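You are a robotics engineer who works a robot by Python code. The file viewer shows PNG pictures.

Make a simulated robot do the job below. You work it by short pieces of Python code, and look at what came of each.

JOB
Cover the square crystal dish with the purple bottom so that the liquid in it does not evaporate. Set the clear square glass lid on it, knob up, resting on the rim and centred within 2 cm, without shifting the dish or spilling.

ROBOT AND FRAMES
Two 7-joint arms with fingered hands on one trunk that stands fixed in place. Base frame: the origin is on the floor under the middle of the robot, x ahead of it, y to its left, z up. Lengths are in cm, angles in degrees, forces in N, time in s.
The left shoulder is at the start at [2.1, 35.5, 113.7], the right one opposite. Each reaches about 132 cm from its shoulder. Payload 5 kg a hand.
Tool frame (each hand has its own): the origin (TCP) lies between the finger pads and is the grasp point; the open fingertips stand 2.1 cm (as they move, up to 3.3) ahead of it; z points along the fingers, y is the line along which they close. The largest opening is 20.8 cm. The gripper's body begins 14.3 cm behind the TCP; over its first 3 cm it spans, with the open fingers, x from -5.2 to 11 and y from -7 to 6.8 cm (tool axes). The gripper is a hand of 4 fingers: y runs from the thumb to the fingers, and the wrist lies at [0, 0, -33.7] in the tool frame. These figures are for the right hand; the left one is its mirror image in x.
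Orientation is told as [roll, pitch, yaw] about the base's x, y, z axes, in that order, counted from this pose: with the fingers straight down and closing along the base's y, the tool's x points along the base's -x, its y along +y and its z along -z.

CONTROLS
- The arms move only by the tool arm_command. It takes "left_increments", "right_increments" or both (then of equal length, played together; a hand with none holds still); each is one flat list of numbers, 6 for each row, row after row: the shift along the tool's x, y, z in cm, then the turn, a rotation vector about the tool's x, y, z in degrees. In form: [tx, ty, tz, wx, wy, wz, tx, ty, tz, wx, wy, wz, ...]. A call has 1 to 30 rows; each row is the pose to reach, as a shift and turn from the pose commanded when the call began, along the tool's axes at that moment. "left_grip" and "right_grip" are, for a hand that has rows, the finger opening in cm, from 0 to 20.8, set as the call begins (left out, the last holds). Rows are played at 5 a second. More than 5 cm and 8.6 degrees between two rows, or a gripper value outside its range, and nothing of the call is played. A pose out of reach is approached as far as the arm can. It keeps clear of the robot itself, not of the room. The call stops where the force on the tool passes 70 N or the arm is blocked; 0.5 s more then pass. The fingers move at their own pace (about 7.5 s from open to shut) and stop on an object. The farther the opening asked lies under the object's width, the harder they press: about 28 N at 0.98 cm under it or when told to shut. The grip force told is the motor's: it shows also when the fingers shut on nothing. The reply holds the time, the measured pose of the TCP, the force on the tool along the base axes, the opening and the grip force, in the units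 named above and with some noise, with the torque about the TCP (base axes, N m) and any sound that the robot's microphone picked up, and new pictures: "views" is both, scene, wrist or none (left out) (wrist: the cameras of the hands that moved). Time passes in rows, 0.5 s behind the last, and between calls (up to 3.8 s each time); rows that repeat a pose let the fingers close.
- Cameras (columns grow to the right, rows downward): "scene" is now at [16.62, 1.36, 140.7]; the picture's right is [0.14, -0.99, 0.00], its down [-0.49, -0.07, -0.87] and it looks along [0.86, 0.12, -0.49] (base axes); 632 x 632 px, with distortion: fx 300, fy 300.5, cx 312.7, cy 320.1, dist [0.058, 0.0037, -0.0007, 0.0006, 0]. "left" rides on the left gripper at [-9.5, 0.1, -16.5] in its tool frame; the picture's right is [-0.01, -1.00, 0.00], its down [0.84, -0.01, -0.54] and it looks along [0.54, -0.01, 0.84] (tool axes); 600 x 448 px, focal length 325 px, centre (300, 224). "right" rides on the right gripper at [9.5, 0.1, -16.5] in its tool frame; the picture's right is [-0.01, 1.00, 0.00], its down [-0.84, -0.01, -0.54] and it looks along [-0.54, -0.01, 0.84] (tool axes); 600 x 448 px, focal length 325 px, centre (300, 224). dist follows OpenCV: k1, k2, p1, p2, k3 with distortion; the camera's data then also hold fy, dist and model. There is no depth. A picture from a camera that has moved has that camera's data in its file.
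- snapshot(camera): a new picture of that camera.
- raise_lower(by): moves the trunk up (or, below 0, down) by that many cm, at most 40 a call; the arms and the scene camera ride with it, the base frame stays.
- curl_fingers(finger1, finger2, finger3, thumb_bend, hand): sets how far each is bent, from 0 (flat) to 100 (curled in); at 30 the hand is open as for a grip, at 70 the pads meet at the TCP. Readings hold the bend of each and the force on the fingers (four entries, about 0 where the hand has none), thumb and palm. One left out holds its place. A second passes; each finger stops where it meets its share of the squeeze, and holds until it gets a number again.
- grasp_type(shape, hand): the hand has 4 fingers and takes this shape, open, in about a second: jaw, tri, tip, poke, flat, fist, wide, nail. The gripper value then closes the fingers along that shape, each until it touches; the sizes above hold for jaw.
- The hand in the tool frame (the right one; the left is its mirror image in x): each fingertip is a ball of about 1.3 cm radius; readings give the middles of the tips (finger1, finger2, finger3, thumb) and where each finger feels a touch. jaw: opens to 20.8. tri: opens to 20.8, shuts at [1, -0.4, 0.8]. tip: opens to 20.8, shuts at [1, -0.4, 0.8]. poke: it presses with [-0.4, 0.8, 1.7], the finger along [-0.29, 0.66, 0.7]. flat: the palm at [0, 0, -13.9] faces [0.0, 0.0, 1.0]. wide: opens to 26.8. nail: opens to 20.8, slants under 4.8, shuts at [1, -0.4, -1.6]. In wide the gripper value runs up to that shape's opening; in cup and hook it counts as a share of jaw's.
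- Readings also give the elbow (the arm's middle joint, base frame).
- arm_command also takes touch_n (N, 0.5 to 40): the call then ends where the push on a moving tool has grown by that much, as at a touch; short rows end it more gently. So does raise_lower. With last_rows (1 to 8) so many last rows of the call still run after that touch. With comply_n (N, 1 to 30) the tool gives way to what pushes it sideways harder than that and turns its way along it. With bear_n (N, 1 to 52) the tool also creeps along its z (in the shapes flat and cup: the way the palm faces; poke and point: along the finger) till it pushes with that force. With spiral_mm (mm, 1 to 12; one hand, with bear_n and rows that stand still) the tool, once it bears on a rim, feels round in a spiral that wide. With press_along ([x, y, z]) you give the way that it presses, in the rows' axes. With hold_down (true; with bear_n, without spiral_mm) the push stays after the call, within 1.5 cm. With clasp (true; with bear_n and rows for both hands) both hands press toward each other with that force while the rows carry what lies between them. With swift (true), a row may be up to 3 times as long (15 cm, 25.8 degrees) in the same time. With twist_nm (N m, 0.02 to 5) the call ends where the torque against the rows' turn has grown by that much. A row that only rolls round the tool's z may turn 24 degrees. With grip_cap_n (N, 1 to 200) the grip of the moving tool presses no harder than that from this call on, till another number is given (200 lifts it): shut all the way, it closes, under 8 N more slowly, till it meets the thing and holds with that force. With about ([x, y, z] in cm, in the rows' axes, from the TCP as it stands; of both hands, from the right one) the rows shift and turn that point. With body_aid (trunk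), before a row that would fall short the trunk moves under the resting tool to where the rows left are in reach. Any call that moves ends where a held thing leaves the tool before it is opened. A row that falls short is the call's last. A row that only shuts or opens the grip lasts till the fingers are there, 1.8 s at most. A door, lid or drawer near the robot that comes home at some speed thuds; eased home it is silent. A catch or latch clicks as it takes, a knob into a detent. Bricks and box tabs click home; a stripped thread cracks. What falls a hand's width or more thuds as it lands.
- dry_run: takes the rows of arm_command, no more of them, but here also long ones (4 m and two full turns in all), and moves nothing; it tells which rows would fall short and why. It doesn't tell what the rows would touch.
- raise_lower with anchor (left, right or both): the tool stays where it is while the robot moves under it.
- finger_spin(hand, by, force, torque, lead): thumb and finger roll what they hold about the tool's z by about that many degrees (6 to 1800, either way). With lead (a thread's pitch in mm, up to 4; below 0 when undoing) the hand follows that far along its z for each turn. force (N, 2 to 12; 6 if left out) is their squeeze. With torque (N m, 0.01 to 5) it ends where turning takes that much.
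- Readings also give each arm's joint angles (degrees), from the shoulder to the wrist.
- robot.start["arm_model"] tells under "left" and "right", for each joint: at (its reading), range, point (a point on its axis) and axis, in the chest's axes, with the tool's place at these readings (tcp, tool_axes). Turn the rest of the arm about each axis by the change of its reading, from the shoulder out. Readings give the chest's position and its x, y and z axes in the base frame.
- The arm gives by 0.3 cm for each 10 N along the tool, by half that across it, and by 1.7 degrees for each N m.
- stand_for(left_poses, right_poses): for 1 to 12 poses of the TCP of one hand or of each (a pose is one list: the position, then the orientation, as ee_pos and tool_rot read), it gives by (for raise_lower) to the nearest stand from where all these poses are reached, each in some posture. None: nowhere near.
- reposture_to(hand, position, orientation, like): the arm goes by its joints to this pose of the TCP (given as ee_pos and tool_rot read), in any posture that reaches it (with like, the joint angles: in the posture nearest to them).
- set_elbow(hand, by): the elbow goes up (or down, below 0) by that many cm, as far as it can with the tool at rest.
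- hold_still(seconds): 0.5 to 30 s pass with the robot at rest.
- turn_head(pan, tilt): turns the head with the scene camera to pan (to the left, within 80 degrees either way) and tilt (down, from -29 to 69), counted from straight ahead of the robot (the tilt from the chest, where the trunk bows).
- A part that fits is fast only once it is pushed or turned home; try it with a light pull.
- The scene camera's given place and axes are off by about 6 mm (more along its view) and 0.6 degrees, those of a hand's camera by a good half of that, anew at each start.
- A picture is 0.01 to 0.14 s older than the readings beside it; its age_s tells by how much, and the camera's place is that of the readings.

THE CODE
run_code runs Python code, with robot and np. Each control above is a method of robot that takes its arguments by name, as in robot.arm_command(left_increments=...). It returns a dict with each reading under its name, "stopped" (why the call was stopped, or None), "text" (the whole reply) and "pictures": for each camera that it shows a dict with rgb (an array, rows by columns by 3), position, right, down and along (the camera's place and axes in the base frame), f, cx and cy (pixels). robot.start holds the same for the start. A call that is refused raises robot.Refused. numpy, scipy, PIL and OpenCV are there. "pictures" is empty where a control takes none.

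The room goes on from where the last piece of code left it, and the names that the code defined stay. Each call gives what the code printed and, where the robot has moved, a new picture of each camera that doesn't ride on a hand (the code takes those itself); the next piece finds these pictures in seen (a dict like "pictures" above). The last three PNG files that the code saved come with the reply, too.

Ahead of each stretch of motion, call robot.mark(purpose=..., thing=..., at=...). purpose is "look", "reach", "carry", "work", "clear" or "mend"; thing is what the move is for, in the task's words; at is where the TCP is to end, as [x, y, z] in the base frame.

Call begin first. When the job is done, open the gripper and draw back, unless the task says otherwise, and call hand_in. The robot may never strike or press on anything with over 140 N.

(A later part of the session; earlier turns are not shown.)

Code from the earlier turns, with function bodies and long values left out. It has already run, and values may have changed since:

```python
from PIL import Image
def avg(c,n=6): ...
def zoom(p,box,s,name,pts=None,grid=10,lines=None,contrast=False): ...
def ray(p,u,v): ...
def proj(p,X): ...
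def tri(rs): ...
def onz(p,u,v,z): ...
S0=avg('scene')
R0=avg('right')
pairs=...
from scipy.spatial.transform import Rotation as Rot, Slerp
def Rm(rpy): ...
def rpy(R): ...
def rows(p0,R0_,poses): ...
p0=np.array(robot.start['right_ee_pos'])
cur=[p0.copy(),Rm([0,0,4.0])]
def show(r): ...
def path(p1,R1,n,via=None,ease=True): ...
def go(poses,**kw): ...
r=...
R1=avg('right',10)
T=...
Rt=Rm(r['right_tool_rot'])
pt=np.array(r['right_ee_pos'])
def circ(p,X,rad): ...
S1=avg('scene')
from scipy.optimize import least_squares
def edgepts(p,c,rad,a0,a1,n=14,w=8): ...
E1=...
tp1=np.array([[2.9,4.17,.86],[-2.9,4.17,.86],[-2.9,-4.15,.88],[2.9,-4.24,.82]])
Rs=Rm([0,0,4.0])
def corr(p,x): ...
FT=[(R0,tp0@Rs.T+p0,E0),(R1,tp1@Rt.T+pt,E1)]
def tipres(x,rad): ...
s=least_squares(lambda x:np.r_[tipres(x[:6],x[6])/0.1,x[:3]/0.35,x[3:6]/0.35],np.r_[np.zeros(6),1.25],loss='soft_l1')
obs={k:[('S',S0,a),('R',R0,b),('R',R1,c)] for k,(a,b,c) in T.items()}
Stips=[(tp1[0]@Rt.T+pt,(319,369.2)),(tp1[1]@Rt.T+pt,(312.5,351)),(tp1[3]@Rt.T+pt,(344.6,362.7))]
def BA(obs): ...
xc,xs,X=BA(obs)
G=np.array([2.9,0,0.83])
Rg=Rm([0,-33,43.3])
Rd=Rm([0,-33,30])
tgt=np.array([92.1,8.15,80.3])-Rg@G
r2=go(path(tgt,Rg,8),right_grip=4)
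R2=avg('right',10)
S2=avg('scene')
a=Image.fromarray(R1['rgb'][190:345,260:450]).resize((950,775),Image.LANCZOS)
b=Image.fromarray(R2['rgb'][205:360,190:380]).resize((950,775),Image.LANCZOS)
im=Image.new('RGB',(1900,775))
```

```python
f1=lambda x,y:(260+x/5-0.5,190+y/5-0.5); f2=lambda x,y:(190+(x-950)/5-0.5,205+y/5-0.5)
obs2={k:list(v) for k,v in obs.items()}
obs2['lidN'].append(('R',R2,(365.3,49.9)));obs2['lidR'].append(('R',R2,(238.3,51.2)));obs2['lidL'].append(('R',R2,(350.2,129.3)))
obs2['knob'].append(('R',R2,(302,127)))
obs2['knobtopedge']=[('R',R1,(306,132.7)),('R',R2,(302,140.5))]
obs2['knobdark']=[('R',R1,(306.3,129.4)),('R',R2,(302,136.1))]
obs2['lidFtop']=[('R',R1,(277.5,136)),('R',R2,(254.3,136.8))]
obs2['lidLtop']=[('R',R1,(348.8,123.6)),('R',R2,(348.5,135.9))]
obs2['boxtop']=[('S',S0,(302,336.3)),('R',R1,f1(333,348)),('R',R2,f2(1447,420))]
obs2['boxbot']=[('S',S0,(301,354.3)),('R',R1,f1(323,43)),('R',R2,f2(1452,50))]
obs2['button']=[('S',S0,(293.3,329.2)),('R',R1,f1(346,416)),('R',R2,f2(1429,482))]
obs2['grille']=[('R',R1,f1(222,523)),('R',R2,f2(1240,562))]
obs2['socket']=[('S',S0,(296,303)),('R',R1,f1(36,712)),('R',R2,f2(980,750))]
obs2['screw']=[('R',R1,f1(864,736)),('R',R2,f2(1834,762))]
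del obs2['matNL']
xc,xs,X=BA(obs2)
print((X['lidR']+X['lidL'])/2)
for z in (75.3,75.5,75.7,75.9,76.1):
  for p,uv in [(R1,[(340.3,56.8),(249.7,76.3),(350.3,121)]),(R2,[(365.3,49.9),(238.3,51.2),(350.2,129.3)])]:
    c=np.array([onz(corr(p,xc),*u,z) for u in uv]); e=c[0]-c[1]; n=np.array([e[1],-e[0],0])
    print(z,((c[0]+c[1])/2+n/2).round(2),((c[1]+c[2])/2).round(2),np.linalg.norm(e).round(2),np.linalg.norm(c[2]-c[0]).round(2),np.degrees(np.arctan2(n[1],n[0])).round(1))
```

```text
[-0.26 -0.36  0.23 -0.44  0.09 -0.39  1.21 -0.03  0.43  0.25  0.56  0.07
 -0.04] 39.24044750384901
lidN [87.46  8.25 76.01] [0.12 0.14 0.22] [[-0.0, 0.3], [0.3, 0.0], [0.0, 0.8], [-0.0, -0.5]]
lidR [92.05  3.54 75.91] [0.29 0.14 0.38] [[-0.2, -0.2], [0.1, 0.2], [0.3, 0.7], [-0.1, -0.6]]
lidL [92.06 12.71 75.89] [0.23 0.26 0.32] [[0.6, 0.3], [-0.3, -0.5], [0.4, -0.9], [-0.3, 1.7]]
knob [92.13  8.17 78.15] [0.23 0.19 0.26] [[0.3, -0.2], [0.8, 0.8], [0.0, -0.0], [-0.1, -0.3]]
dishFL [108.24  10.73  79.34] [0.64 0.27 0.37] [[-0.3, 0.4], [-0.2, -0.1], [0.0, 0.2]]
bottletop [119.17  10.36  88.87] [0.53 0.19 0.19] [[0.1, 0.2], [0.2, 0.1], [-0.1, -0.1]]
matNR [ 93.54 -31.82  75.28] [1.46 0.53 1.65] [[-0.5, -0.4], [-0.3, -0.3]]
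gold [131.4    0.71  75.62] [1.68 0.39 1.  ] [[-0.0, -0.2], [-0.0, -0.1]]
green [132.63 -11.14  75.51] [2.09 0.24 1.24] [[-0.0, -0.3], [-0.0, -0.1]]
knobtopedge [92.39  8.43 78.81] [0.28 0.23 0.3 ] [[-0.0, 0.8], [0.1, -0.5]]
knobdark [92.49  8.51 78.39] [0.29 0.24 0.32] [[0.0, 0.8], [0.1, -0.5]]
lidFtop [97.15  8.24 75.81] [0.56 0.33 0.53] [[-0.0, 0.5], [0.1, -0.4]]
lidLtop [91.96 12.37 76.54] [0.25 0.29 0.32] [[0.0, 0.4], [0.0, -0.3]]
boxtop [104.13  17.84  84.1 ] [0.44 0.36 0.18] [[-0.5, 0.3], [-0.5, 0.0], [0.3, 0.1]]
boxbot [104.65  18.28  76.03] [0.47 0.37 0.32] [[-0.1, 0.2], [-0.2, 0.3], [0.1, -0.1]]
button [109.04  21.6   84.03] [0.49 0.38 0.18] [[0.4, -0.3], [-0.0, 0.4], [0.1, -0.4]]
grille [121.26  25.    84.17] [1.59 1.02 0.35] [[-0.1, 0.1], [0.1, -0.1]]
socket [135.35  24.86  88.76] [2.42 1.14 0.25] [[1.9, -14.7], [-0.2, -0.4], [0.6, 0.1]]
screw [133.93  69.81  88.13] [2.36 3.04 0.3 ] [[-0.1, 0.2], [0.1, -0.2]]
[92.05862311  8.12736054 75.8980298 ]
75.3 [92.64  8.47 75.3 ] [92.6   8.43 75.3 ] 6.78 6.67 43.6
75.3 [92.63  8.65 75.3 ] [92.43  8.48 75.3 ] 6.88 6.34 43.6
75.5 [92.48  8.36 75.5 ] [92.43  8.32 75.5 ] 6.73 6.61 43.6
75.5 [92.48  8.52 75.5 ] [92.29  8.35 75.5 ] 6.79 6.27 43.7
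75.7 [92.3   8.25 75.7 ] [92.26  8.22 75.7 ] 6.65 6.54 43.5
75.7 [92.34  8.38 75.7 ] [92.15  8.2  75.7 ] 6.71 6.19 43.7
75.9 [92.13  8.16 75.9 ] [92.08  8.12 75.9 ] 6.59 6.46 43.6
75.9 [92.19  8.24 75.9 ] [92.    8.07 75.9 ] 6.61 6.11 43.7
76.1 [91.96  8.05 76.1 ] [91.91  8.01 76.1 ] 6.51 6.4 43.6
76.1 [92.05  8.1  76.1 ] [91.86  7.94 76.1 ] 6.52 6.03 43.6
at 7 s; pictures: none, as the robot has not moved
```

```python
C=np.array([92.11,8.16]);yl=43.6
h=np.array([np.cos(np.radians(yl)),np.sin(np.radians(yl)),0]);l=np.array([-h[1],h[0],0])
q=corr(R2,xc)
def zat(q,u,v,s):
    o,d=ray(q,u,v); t=((np.r_[C,0]-o)@h+s)/(d@h); return round((o+t*d)[2],2)
for v in (47,56.5,62.5,67,73.5): print('near',v,[(s,zat(q,302,v,-s)) for s in (2.2,2.4,2.6,2.8,3.0)])
for v in (126,132,137): print('far',v,[(s,zat(q,302,v,s)) for s in (2.2,2.4,2.6,2.8,3.0)])
for v in (109,112,118,125,129,133,136,140.5): print('knob',v,[(s,zat(q,302,v,s)) for s in (-.6,-.4,0,.45,.6)])
print('plate top',zat(q,302,59.5,-3.1),zat(q,302,136.3,3.15))
t=np.linspace(0,2*np.pi,80)[:,None]
ring=lambda r,z,C=C:np.r_[C,z]+r*(np.cos(t)*h+np.sin(t)*l)
def sq(a,z,C=C,yaw=yl):
    h=np.array([np.cos(np.radians(yaw)),np.sin(np.radians(yaw)),0]);l=np.array([-h[1],h[0],0])
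    return np.array([np.r_[C,z]+a*(i*h+j*l) for i,j in [(1,1),(1,-1),(-1,-1),(-1,1),(1,1)]])
M=[sq(3.28,76.0),ring(2.9,76.55),sq(.6,77.75),sq(.6,78.7)]
zoom(R2,(230,40,375,150),8,'a.png',contrast=True,lines=[proj(q,m) for m in M])
zoom(R1,(245,50,360,145),10,'b.png',contrast=True,lines=[proj(corr(R1,xc),m) for m in M])
Rt2=Rm(r2['right_tool_rot']);pt2=np.array(r2['right_ee_pos'])
zoom(R2,(200,100,420,290),5,'c.png',lines=[circ(q,t_,1.22) for t_ in np.array(r2['right_fingertips'])@Rt2.T+pt2],grid=20,contrast=True)
```

```text
near 47 [(2.2, np.float64(74.33)), (2.4, np.float64(74.59)), (2.6, np.float64(74.86)), (2.8, np.float64(75.12)), (3.0, np.float64(75.38))]
near 56.5 [(2.2, np.float64(75.1)), (2.4, np.float64(75.35)), (2.6, np.float64(75.6)), (2.8, np.float64(75.85)), (3.0, np.float64(76.11))]
near 62.5 [(2.2, np.float64(75.57)), (2.4, np.float64(75.82)), (2.6, np.float64(76.06)), (2.8, np.float64(76.3)), (3.0, np.float64(76.55))]
near 67 [(2.2, np.float64(75.92)), (2.4, np.float64(76.16)), (2.6, np.float64(76.4)), (2.8, np.float64(76.64)), (3.0, np.float64(76.87))]
near 73.5 [(2.2, np.float64(76.41)), (2.4, np.float64(76.65)), (2.6, np.float64(76.88)), (2.8, np.float64(77.11)), (3.0, np.float64(77.34))]
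far 126 [(2.2, np.float64(76.2)), (2.4, np.float64(76.03)), (2.6, np.float64(75.85)), (2.8, np.float64(75.68)), (3.0, np.float64(75.51))]
far 132 [(2.2, np.float64(76.71)), (2.4, np.float64(76.54)), (2.6, np.float64(76.37)), (2.8, np.float64(76.2)), (3.0, np.float64(76.03))]
far 137 [(2.2, np.float64(77.12)), (2.4, np.float64(76.95)), (2.6, np.float64(76.79)), (2.8, np.float64(76.63)), (3.0, np.float64(76.47))]
knob 109 [(-0.6, np.float64(77.39)), (-0.4, np.float64(77.2)), (0, np.float64(76.82)), (0.45, np.float64(76.39)), (0.6, np.float64(76.25))]
knob 112 [(-0.6, np.float64(77.62)), (-0.4, np.float64(77.43)), (0, np.float64(77.05)), (0.45, np.float64(76.63)), (0.6, np.float64(76.49))]
knob 118 [(-0.6, np.float64(78.06)), (-0.4, np.float64(77.88)), (0, np.float64(77.51)), (0.45, np.float64(77.1)), (0.6, np.float64(76.97))]
knob 125 [(-0.6, np.float64(78.56)), (-0.4, np.float64(78.39)), (0, np.float64(78.04)), (0.45, np.float64(77.64)), (0.6, np.float64(77.51))]
knob 129 [(-0.6, np.float64(78.84)), (-0.4, np.float64(78.67)), (0, np.float64(78.33)), (0.45, np.float64(77.95)), (0.6, np.float64(77.82))]
knob 133 [(-0.6, np.float64(79.12)), (-0.4, np.float64(78.96)), (0, np.float64(78.62)), (0.45, np.float64(78.25)), (0.6, np.float64(78.12))]
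knob 136 [(-0.6, np.float64(79.33)), (-0.4, np.float64(79.17)), (0, np.float64(78.84)), (0.45, np.float64(78.47)), (0.6, np.float64(78.35))]
knob 140.5 [(-0.6, np.float64(79.64)), (-0.4, np.float64(79.48)), (0, np.float64(79.16)), (0.45, np.float64(78.8)), (0.6, np.float64(78.68))]
plate top 76.45 76.28
at 7 s; pictures: a.png, b.png, c.png
```

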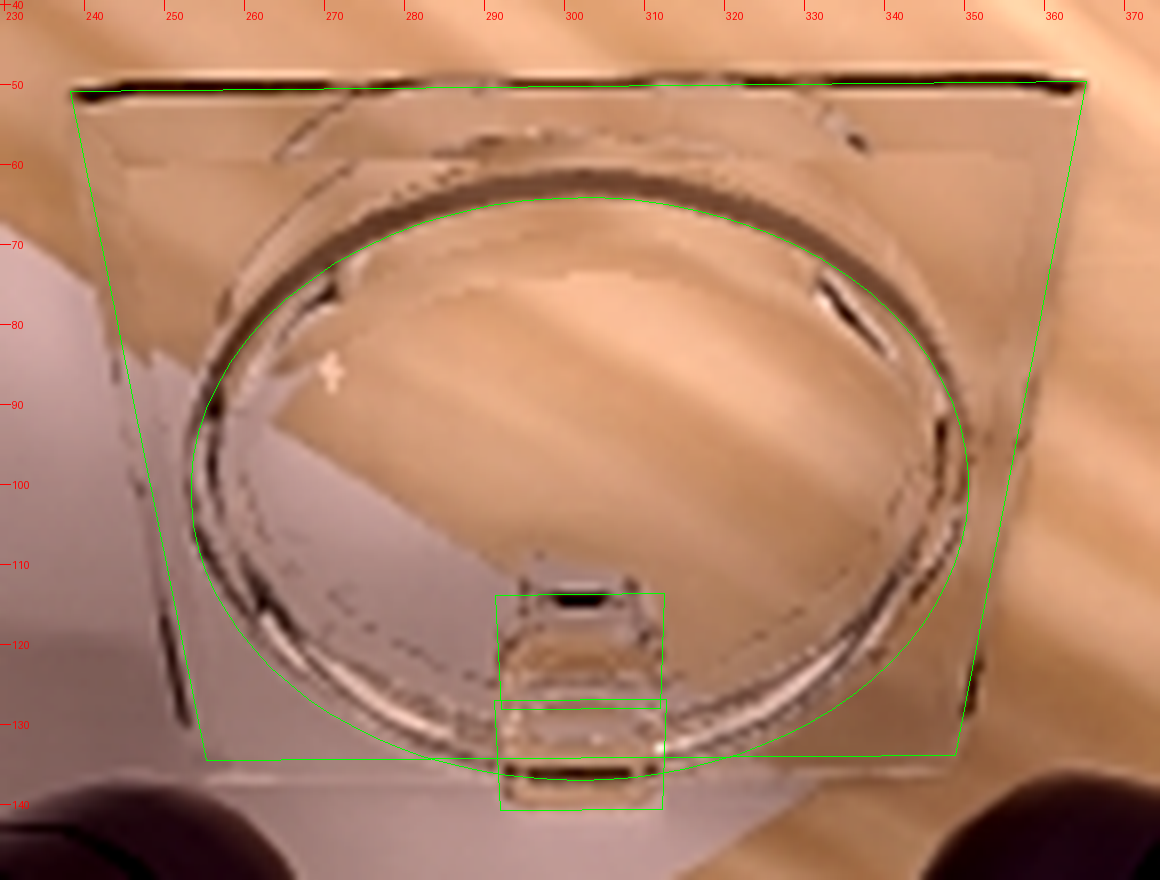

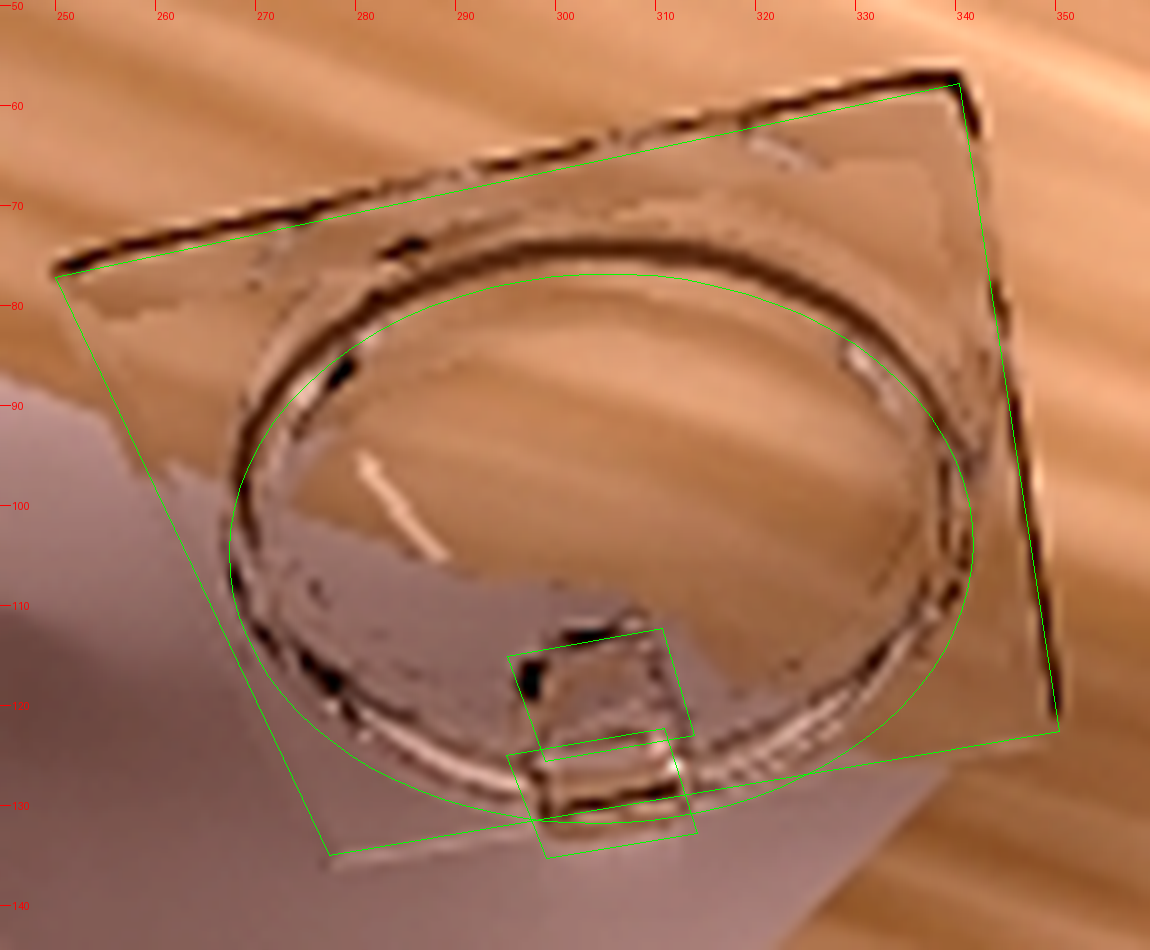

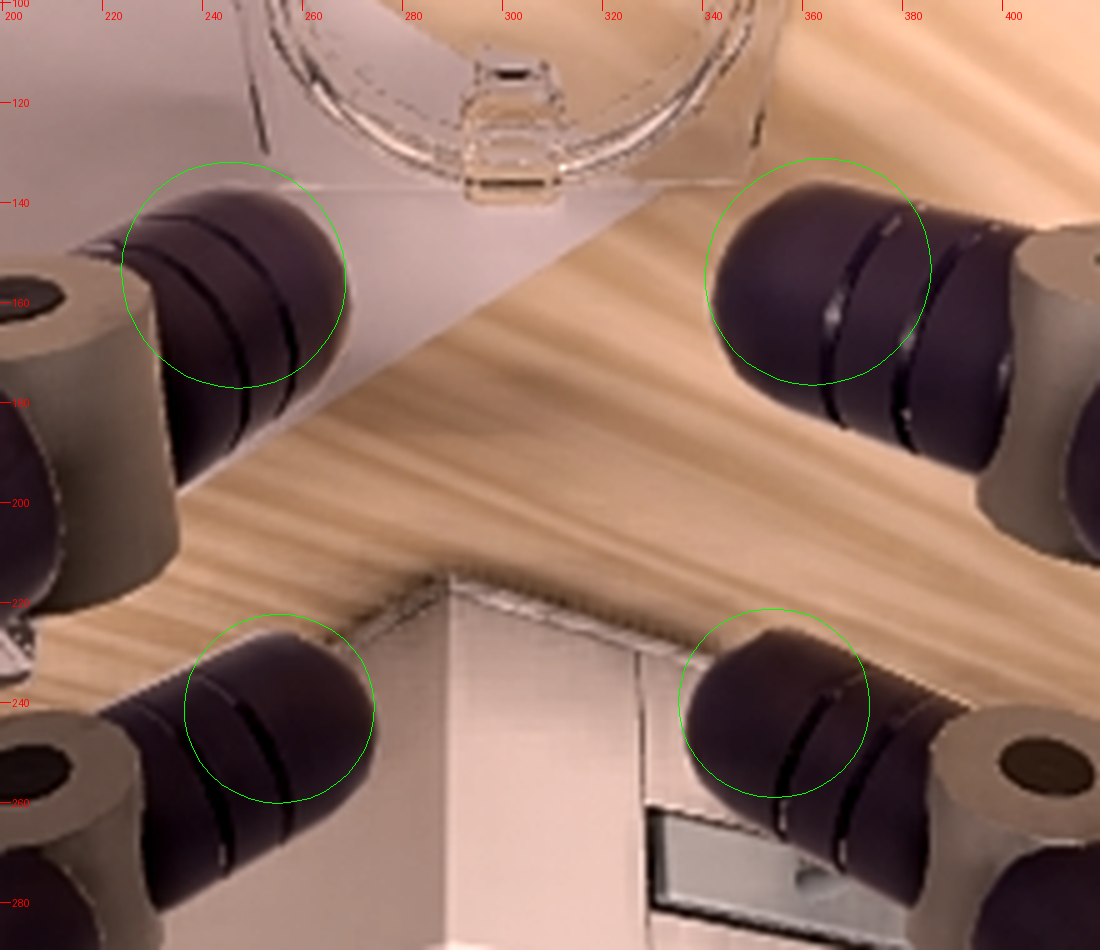

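```python
sn=robot.snapshot(camera='right'); print([k for k in sn])
for i in range(3):
    p=robot.snapshot(camera='right')['pictures']['right']; print(p['position'],p['along'],p['right'])
Mc=Rs.T@np.stack([R0['right'],R0['down'],R0['along']],1); tc=Rs.T@(R0['position']-p0)
def toolof(p):
    Rr=np.stack([p['right'],p['down'],p['along']],1)@Mc.T
    return p['position']-Rr@tc,Rr
for p in (R1,R2):
    a,b=toolof(p); print(a.round(2),rpy(b).round(2),(a+b@G).round(2))
print(cur[0],rpy(cur[1]))
print(tipres(xc,1.21).reshape(8,-1).mean(1).round(2))
```

```text
['stopped', 'text', 'taken', 'pictures']
[81.1  -1.98 91.48] [ 0.6647  0.6204 -0.4163] [-0.68    0.7332  0.0069]
[81.1  -1.98 91.48] [ 0.6647  0.6204 -0.4163] [-0.68    0.7332  0.0069]
[81.1  -1.98 91.48] [ 0.6647  0.6204 -0.4163] [-0.68    0.7332  0.0069]
[89.95  6.75 87.05] [  0.18 -33.1   29.95] [88.23  5.77 84.77]
[93.5   9.63 82.79] [-2.000e-02 -3.293e+01  4.352e+01] [92.07  8.27 80.52]
[93.54105865  9.50798498 82.57554977] [ 3.18055468e-15 -3.30000000e+01  4.33000000e+01]
[-0.02 -0.05  0.02  0.12  0.04  0.01 -0.04 -0.03]
at 7 s; pictures: none, as the robot has not moved
```

```python
def setcam(p,pos,RR):
    p['position']=pos+RR@tc; p['right'],p['down'],p['along']=(RR@Mc).T
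raw={'R1':dict(R1),'R2':dict(R2)}
def blend(p,pc,Rc,rr,w=(0.6,0.2,0.2)):
    a,b=toolof(p)
    pos=w[0]*np.array(pc)+w[1]*a+w[2]*np.array(rr['right_ee_pos'])
    RR=Rot.from_matrix([Rc,b,Rm(rr['right_tool_rot'])]).mean(weights=w).as_matrix()
    return pos,RR
a1=blend(raw['R1'],[90,6.8,87],Rm([0,-33,30]),r); a2=blend(raw['R2'],cur[0],cur[1],r2)
setcam(R1,*a1);setcam(R2,*a2)
E2=[edgepts(R2,(364,158),22,130,265),edgepts(R2,(355,244),19,140,260),edgepts(R2,(256,244),19,-60,45),edgepts(R2,(247,160),22,-85,40)]
tp2=np.array([[2.9,3.17,.86],[-2.9,3.17,.86],[-2.9,-3.22,.85],[2.9,-3.22,.85]])
FT[:]=[FT[0],(R1,tp1@a1[1].T+a1[0],E1),(R2,tp2@a2[1].T+a2[0],E2)]
obs2['socket']=obs2['socket'][1:]; obs2['lidL']=obs2['lidL'][:3]
xc,xs,X=BA(obs2)
print(tipres(xc,1.21).reshape(12,-1).mean(1).round(2))
for z in (75.3,75.5,75.7,75.9,76.1):
  for p,uv in [(R1,[(340.3,56.8),(249.7,76.3),(350.3,121)]),(R2,[(365.3,49.9),(238.3,51.2),(350.2,129.3)])]:
    c=np.array([onz(corr(p,xc),*u,z) for u in uv]); e=c[0]-c[1]; n=np.array([e[1],-e[0],0])
    print(z,((c[0]+c[1])/2+n/2).round(2),np.linalg.norm(e).round(2),np.degrees(np.arctan2(n[1],n[0])).round(1))
q=corr(R2,xc)
zoom(R2,(200,100,420,290),5,'c.png',lines=[circ(q,t_,1.22) for t_ in FT[2][1]],grid=20,contrast=True)
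```

```text
[-0.39 -0.23  0.21 -0.1   0.16 -0.15  1.19  0.09 -0.05  0.07  0.24 -0.03
  0.02] 14.866419964166477
lidN [87.59  8.3  75.66] [0.12 0.15 0.23] [[0.0, 0.4], [-0.0, -0.0], [-0.3, -0.4], [0.1, 0.4]]
lidR [92.27  3.51 75.51] [0.29 0.14 0.38] [[0.1, -0.1], [-0.5, 0.4], [-0.2, -0.5], [0.2, 0.3]]
lidL [92.57 13.06 75.35] [0.41 0.35 0.48] [[0.0, 0.1], [-0.1, 0.3], [0.1, -0.1]]
knob [92.49  8.31 77.64] [0.23 0.19 0.27] [[0.1, -0.1], [0.6, 1.0], [-0.1, -1.1], [-0.1, 0.2]]
dishFL [108.33  10.69  79.13] [0.63 0.27 0.36] [[0.1, 0.4], [0.0, 0.2], [0.0, -0.0]]
bottletop [119.29  10.28  88.61] [0.57 0.2  0.2 ] [[0.5, 0.2], [0.7, 0.3], [-0.2, -0.3]]
matNR [ 93.14 -31.82  75.36] [1.32 0.48 1.52] [[-0.2, -0.2], [-0.1, -0.1]]
gold [132.31   0.77  74.69] [1.72 0.4  1.03] [[-0.0, -0.1], [-0.0, -0.0]]
green [133.68 -11.22  74.46] [2.14 0.24 1.27] [[-0.0, -0.0], [-0.0, -0.0]]
knobtopedge [92.82  8.62 78.27] [0.29 0.24 0.31] [[0.0, -0.1], [-0.0, 0.1]]
knobdark [92.91  8.71 77.84] [0.29 0.24 0.32] [[0.0, -0.2], [-0.0, 0.1]]
lidFtop [97.86  8.51 75.  ] [0.58 0.34 0.55] [[0.0, -0.2], [-0.0, 0.1]]
lidLtop [92.28 12.61 76.03] [0.26 0.29 0.33] [[-0.0, -0.3], [-0.0, 0.3]]
boxtop [104.7   18.08  83.74] [0.49 0.4  0.19] [[-0.7, -0.1], [-0.9, -0.3], [0.4, 0.2]]
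boxbot [105.21  18.57  75.47] [0.51 0.4  0.35] [[-0.3, 0.0], [-0.5, -0.1], [0.3, 0.1]]
button [109.66  21.88  83.63] [0.51 0.39 0.18] [[0.2, -0.7], [-0.3, 0.2], [0.4, -0.3]]
grille [122.87  25.81  83.52] [1.68 1.08 0.38] [[-0.2, 0.2], [0.2, -0.1]]
socket [139.19  26.4   88.07] [2.91 1.39 0.29] [[-0.5, 0.3], [0.4, -0.2]]
screw [135.46  71.4   87.55] [2.53 3.25 0.33] [[-0.2, 0.3], [0.2, -0.3]]
[ 0.01 -0.01 -0.03  0.06 -0.01 -0.03 -0.03 -0.01 -0.03 -0.05 -0.04 -0.01]
75.3 [92.62  8.38 75.3 ] 6.78 43.3
75.3 [92.54  8.38 75.3 ] 6.83 43.4
75.5 [92.45  8.28 75.5 ] 6.72 43.3
75.5 [92.4   8.25 75.5 ] 6.73 43.4
75.7 [92.28  8.18 75.7 ] 6.64 43.4
75.7 [92.26  8.11 75.7 ] 6.66 43.4
75.9 [92.1   8.08 75.9 ] 6.57 43.3
75.9 [92.12  7.98 75.9 ] 6.56 43.4
76.1 [91.93  7.97 76.1 ] 6.51 43.4
76.1 [91.98  7.84 76.1 ] 6.47 43.4
at 7 s; pictures: c.png
```

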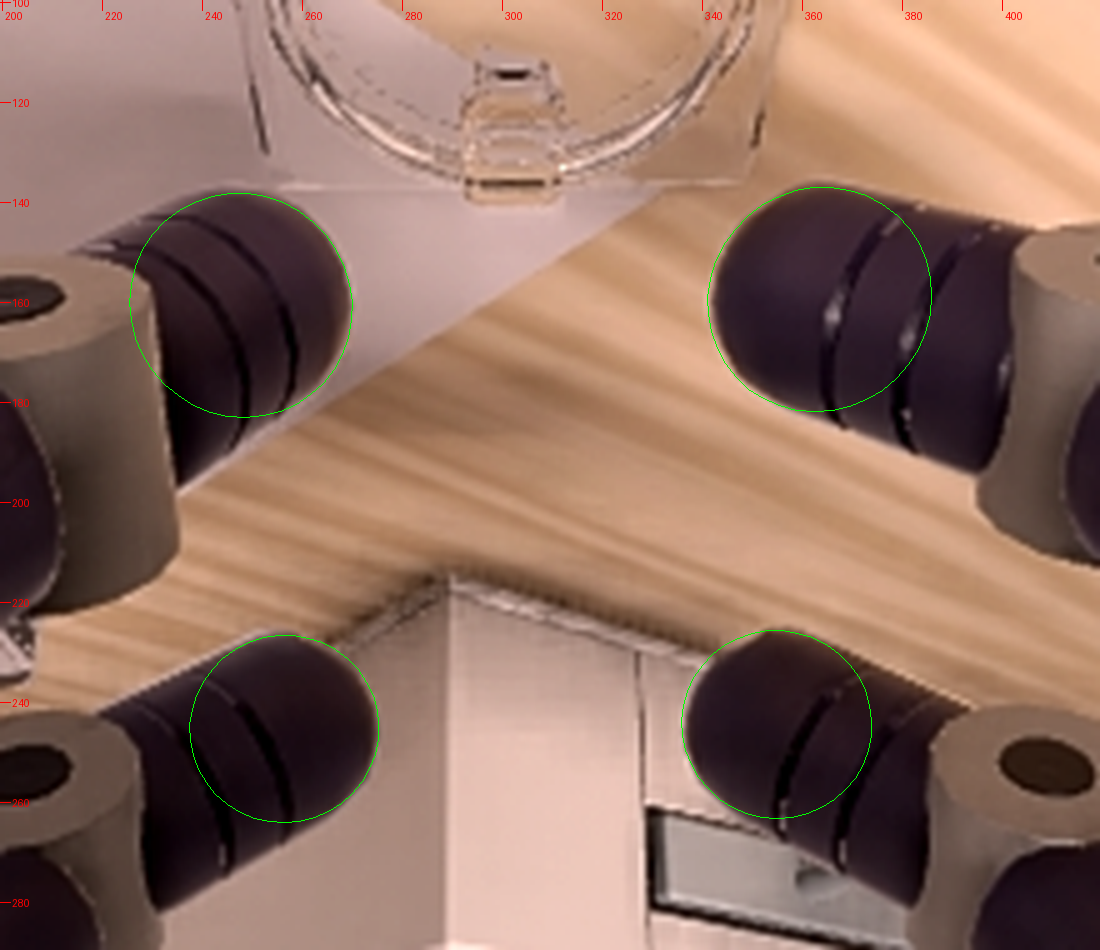

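```python
tgt=np.array([92.45,8.27,77.8])-Rg@G
robot.mark(purpose='reach',thing='clear square glass lid',at=tgt.round(1).tolist())
r3=go(path(tgt,Rg,7),right_grip=2.6,touch_n=3)
R3=avg('right',10);S3=avg('scene',10)
print(tgt,toolof(R3)[0],rpy(toolof(R3)[1]))
zoom(R3,(220,70,390,200),7,'a.png',contrast=True)
zoom(S3,(300,355,350,400),20,'b.png',contrast=True)
```

```text
stopped stopped in row 7 (right hand): the force on the tool changed by as much as was asked; the commanded pose now lies on the row's line, as far along as the tool got
time: 9.2
right_ee_pos: [93.7, 9.61, 80.6]
right_tool_rot: [-0.2, -32.9, 43.5]
right_ft_force: [-0.3, 0.4, -1.0]
right_torque: [-0.02, -0.02, -0.01]
right_opening: 2.66
right_finger_force: 0.1
right_shape: tip
right_bend: [65.0, 65.0, 65.0, 65.0]
right_finger forces: [0.0, 0.1, 0.0, 0.1, 0.0, 0.1]
right_fingertips: [[2.89, 2.59, 0.85], [-2.85, 2.57, 0.75], [-2.89, -2.54, 0.74], [2.93, -2.64, 0.82]]
right_joint angles: [89.5, 10.3, -95.4, 69.0, -99.1, 53.1, 109.2]
right_elbow: [52.89, -40.94, 113.12]
right joints allow a turn about the tool's z of: [60.0, -280.0]
chest position: [0.13, 0.08, 114.25]
stopped in row 7 (right hand): the force on the tool changed by as much as was asked; the commanded pose now lies on the row's line, as far along as the tool got
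[93.89105865  9.62798498 80.07554977] [93.79429315  9.71992815 80.52785924] [ -0.10404693 -33.0275304   43.50020478]
at 9 s; pictures: scene, a.png, b.png
```

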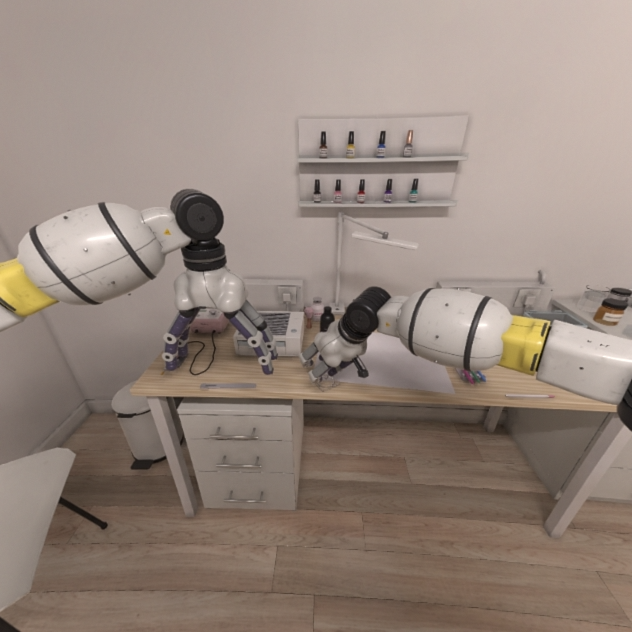

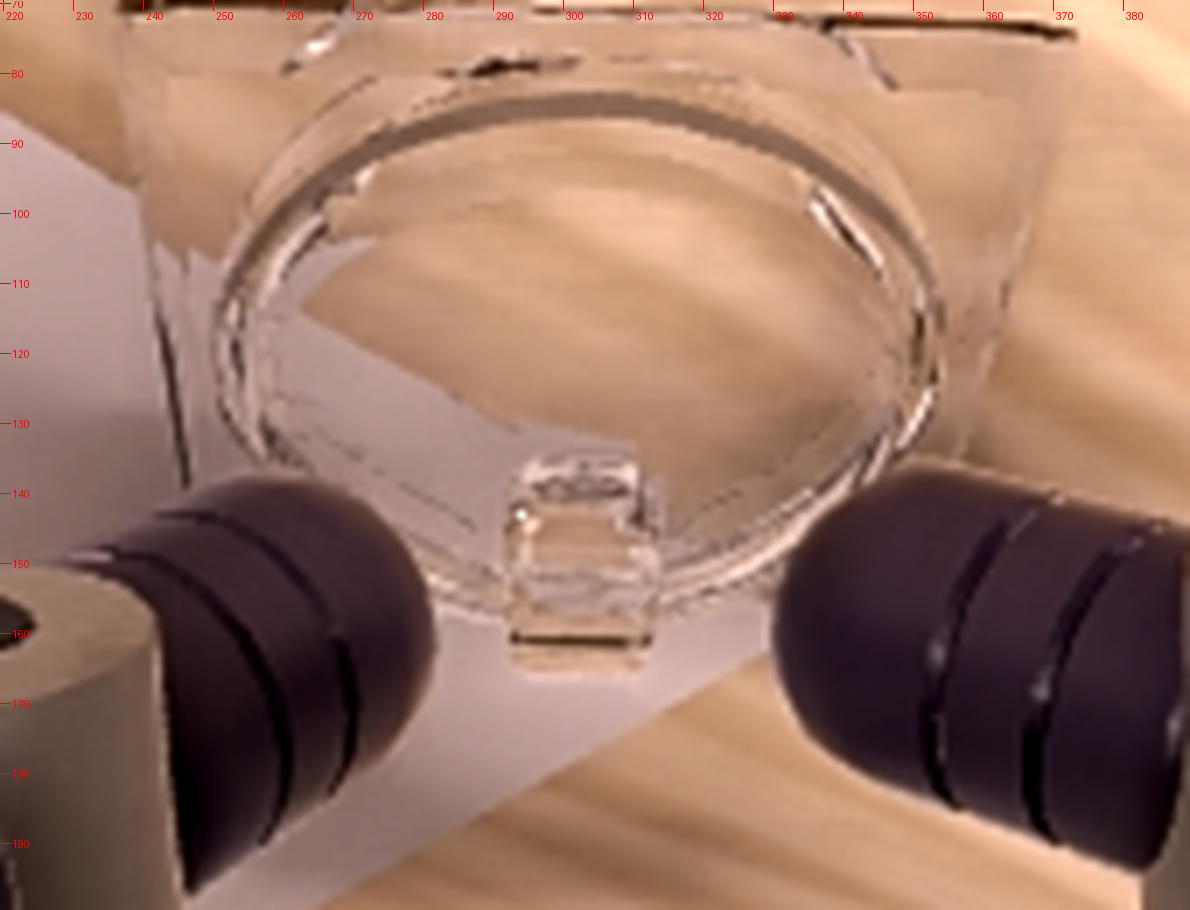

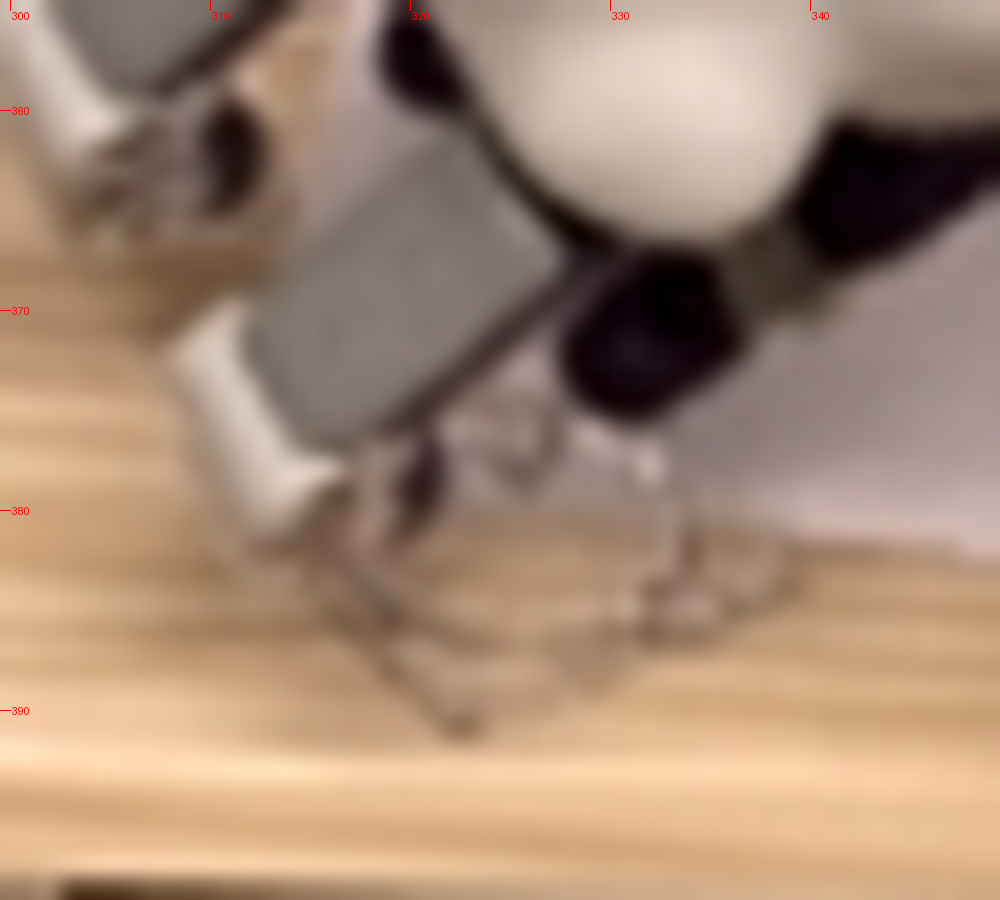

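```python
zoom(S0,(372,340,422,395),18,'a.png',contrast=True,lines=[circ(corr(S0,xs),t_,1.3) for t_ in FT[0][1]])
zoom(S0,(500,345,560,402),17,'b.png',contrast=True,lines=[circ(corr(S0,xs),t_,1.3) for t_ in FT[0][1]])
zoom(R3,(190,55,430,290),5,'c.png',contrast=True,grid=20)
raw['R3']=dict(R3)
a,b=toolof(raw['R3']); a3=((a+np.array(r3['right_ee_pos']))/2,Rm([0,-33,43.4])); setcam(R3,*a3)
print(a3[0]+a3[1]@G)
for z in (75.3,75.5,75.7,75.9,76.1):
  for p,uv in [(R2,[(365.3,49.9),(238.3,51.2)]),(R3,[(373.3,74.3),(235.7,70.5)])]:
    c=np.array([onz(corr(p,xc),*u,z) for u in uv]); e=c[0]-c[1]; n=np.array([e[1],-e[0],0])
    print(z,((c[0]+c[1])/2+n/2).round(2),np.linalg.norm(e).round(2),np.degrees(np.arctan2(n[1],n[0])).round(1))
print([k for k in r3])
```

```text
[92.30846025  8.30446605 78.28837985]
75.3 [92.54  8.38 75.3 ] 6.83 43.4
75.3 [92.58  8.3  75.3 ] 6.9 40.8
75.5 [92.4   8.25 75.5 ] 6.73 43.4
75.5 [92.42  8.13 75.5 ] 6.8 40.8
75.7 [92.26  8.11 75.7 ] 6.66 43.4
75.7 [92.26  7.98 75.7 ] 6.69 40.8
75.9 [92.12  7.98 75.9 ] 6.56 43.4
75.9 [92.1   7.82 75.9 ] 6.59 40.8
76.1 [91.98  7.84 76.1 ] 6.47 43.4
76.1 [91.94  7.68 76.1 ] 6.49 40.8
['stopped', 'text', 'time', 'left_ee_pos', 'left_tool_rot', 'left_ft_force', 'left_torque', 'left_opening', 'left_finger_force', 'left_shape', 'left_bend', 'left_finger forces', 'left_fingertips', 'left_joint angles', 'left_elbow', 'right_ee_pos', 'right_tool_rot', 'right_ft_force', 'right_torque', 'right_opening', 'right_finger_force', 'right_shape', 'right_bend', 'right_finger forces', 'right_fingertips', 'right_joint angles', 'right_elbow', "right joints allow a turn about the tool's z of", 'trunk travel left (down, up)', 'chest position', 'chest axes', 'head pan, tilt', 'stopped in row 7 (right hand)', 'pictures']
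at 9 s; pictures: a.png, b.png, c.png
```

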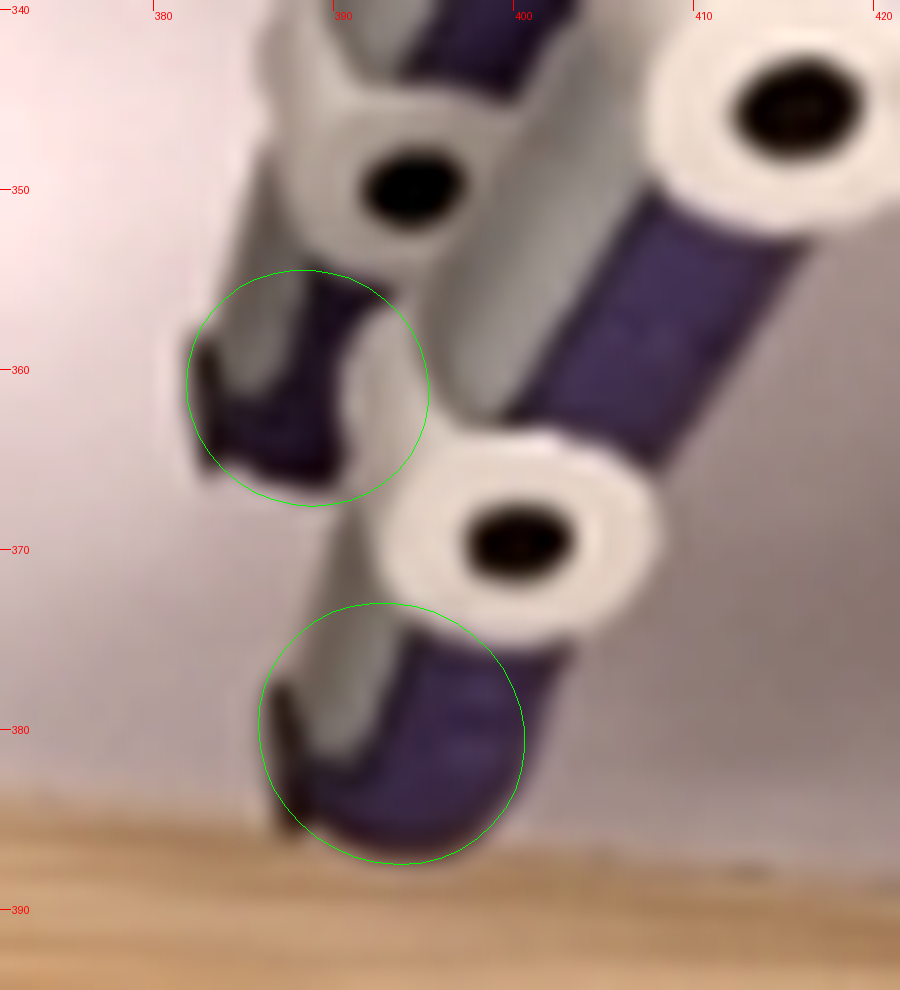

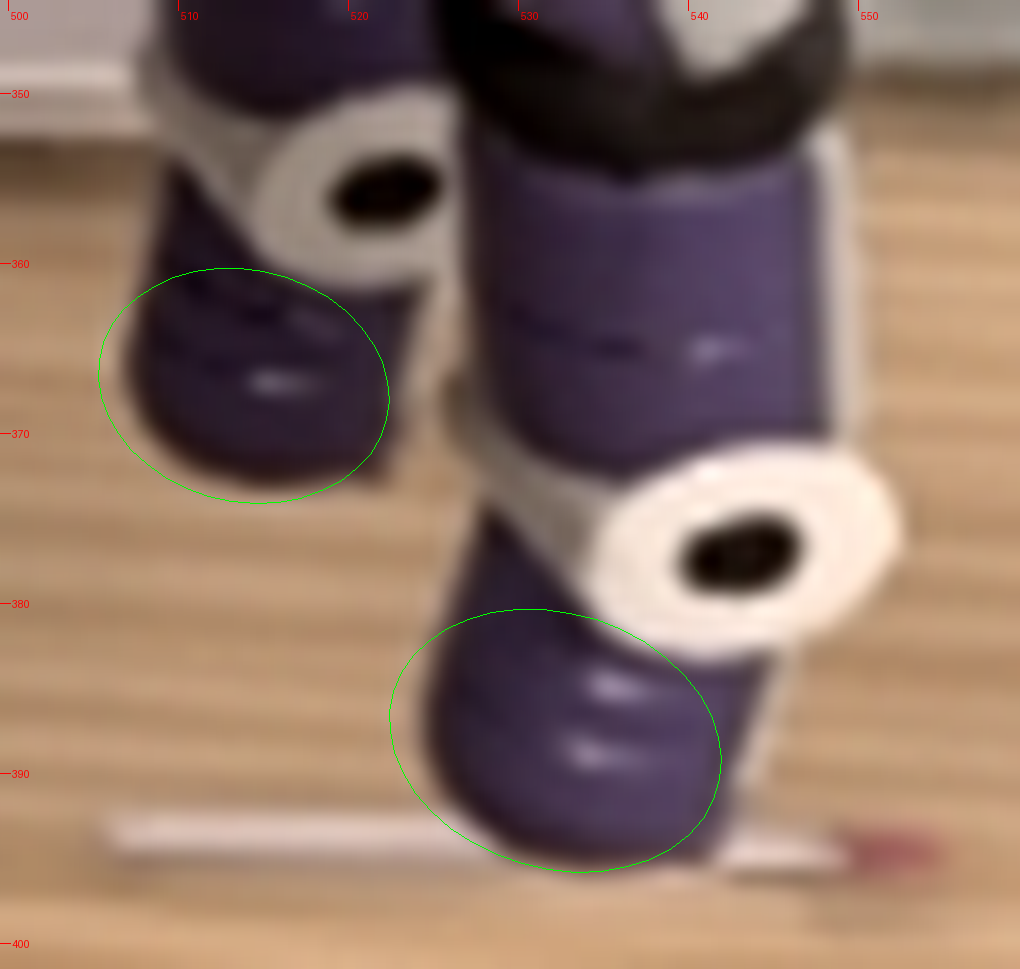

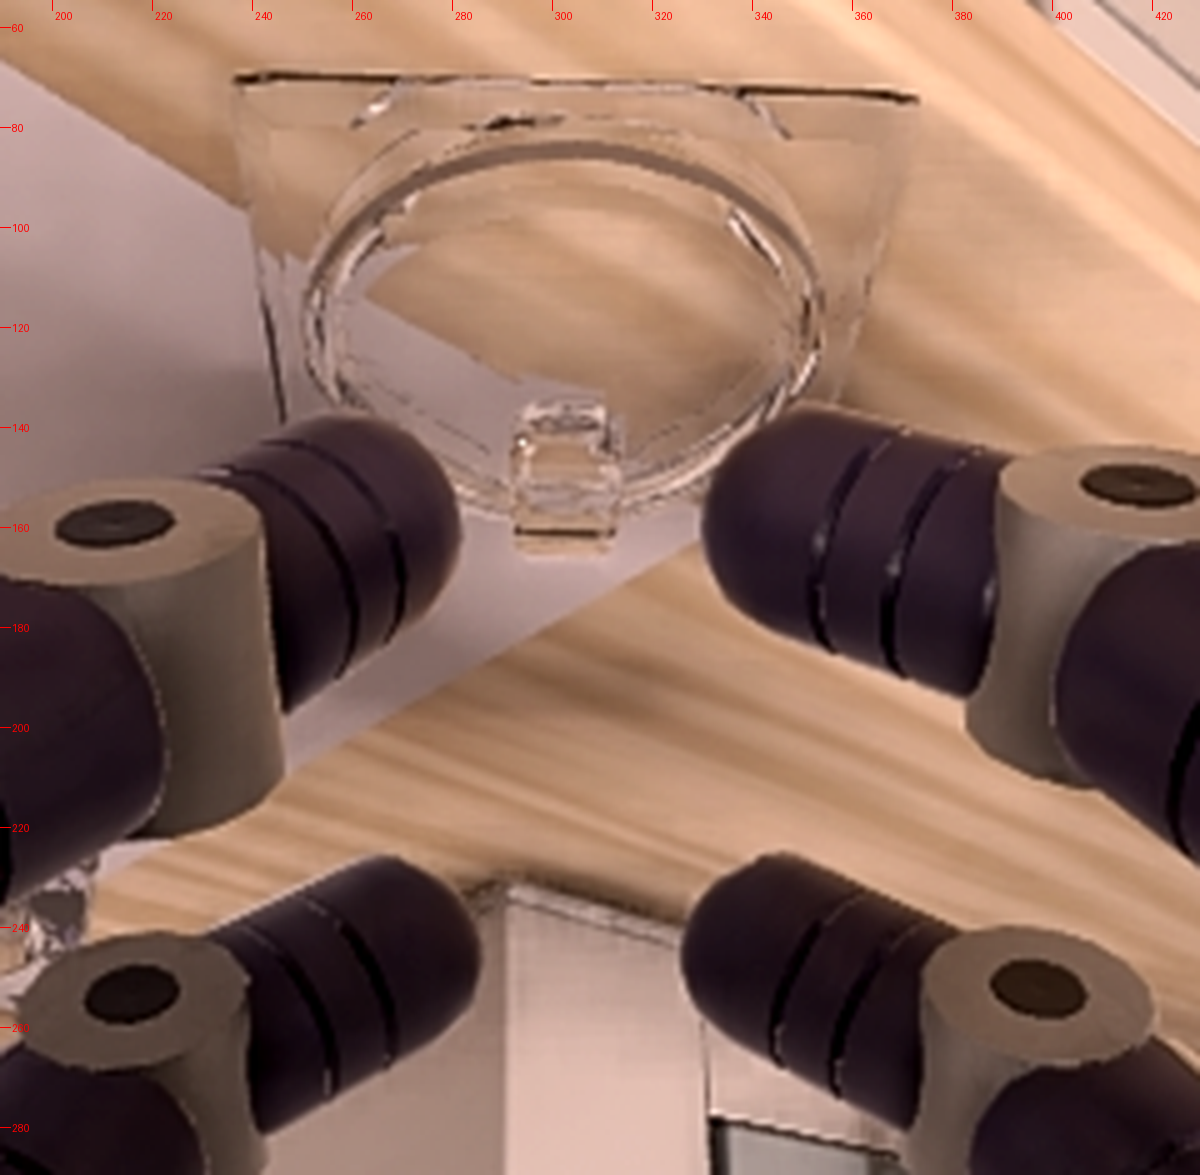

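```python
tp3=np.array([[2.9,2.58,.82],[-2.9,2.58,.8],[-2.9,-2.57,.8],[2.9,-2.6,.82]])@a3[1].T+a3[0]
q=corr(S3,xs)
e1=edgepts(S3,(331.3,371.9),3.8,70,230,w=2.5); e2=edgepts(S3,(309,362.3),3.8,-40,50,w=2.5); e3=edgepts(S3,(322,356.7),3.8,110,200,w=2.5)
def res(x):
    qq=corr(q,np.r_[0,0,0,x[:2],0]); out=[]
    for t_,e in [(tp3[3],e1),(tp3[1],e2),(tp3[2],e3)]:
        for u,v in e:
            o,d=ray(qq,u,v); out.append(np.linalg.norm(np.cross(t_-o,d))-x[2])
    return out
s=least_squares(res,[0,0,1.2],loss='soft_l1',f_scale=0.1); print(s.x,np.std(s.fun))
qq=corr(q,np.r_[0,0,0,s.x[:2],0]); q3=corr(R3,xc)
pin=a3[0]+a3[1]@G
for k,a,b in [('N',(322.4,390.9),(373.3,74.3)),('R',(339.6,383.4),(235.7,70.5)),('knob',(325.3,376.2),(302.3,152.5))]:
    Y=tri([ray(qq,*a),ray(q3,*b)]); d=Y[0]-pin; print(k,Y,np.round([d@h,d@l,d[2]],2))
MA=[sq(3.39,75.55,np.array([92.38,8.1]),40.8),sq(.58,78.3,np.array([92.38,8.1]),40.8),sq(.58,77.3,np.array([92.38,8.1]),40.8)]
MB=[sq(3.27,76,np.array([92.02,7.75]),40.8),sq(.57,78.7,np.array([92.02,7.75]),40.8),sq(.57,77.7,np.array([92.02,7.75]),40.8)]
for M,n in [(MA,'a.png'),(MB,'b.png')]:
    zoom(S3,(300,350,350,400),20,n,contrast=True,lines=[circ(qq,t_,1.2) for t_ in tp3]+[proj(qq,m) for m in M])
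zoom(R3,(220,60,390,200),7,'c.png',contrast=True,lines=[circ(q3,t_,1.2) for t_ in tp3]+[proj(q3,m) for m in MA])
```

```text
[0.08256324 0.06653632 1.1552622 ] 0.1356352653659312
N (array([87.56,  8.34, 75.78]), [0.07, 0.07]) [-3.41  3.3  -2.51]
R (array([91.91,  3.27, 75.73]), [0.02, 0.02]) [-3.76 -3.37 -2.56]
knob (array([92.27,  8.  , 77.89]), [0.03, 0.03]) [-0.24 -0.19 -0.4 ]
at 9 s; pictures: a.png, b.png, c.png
```

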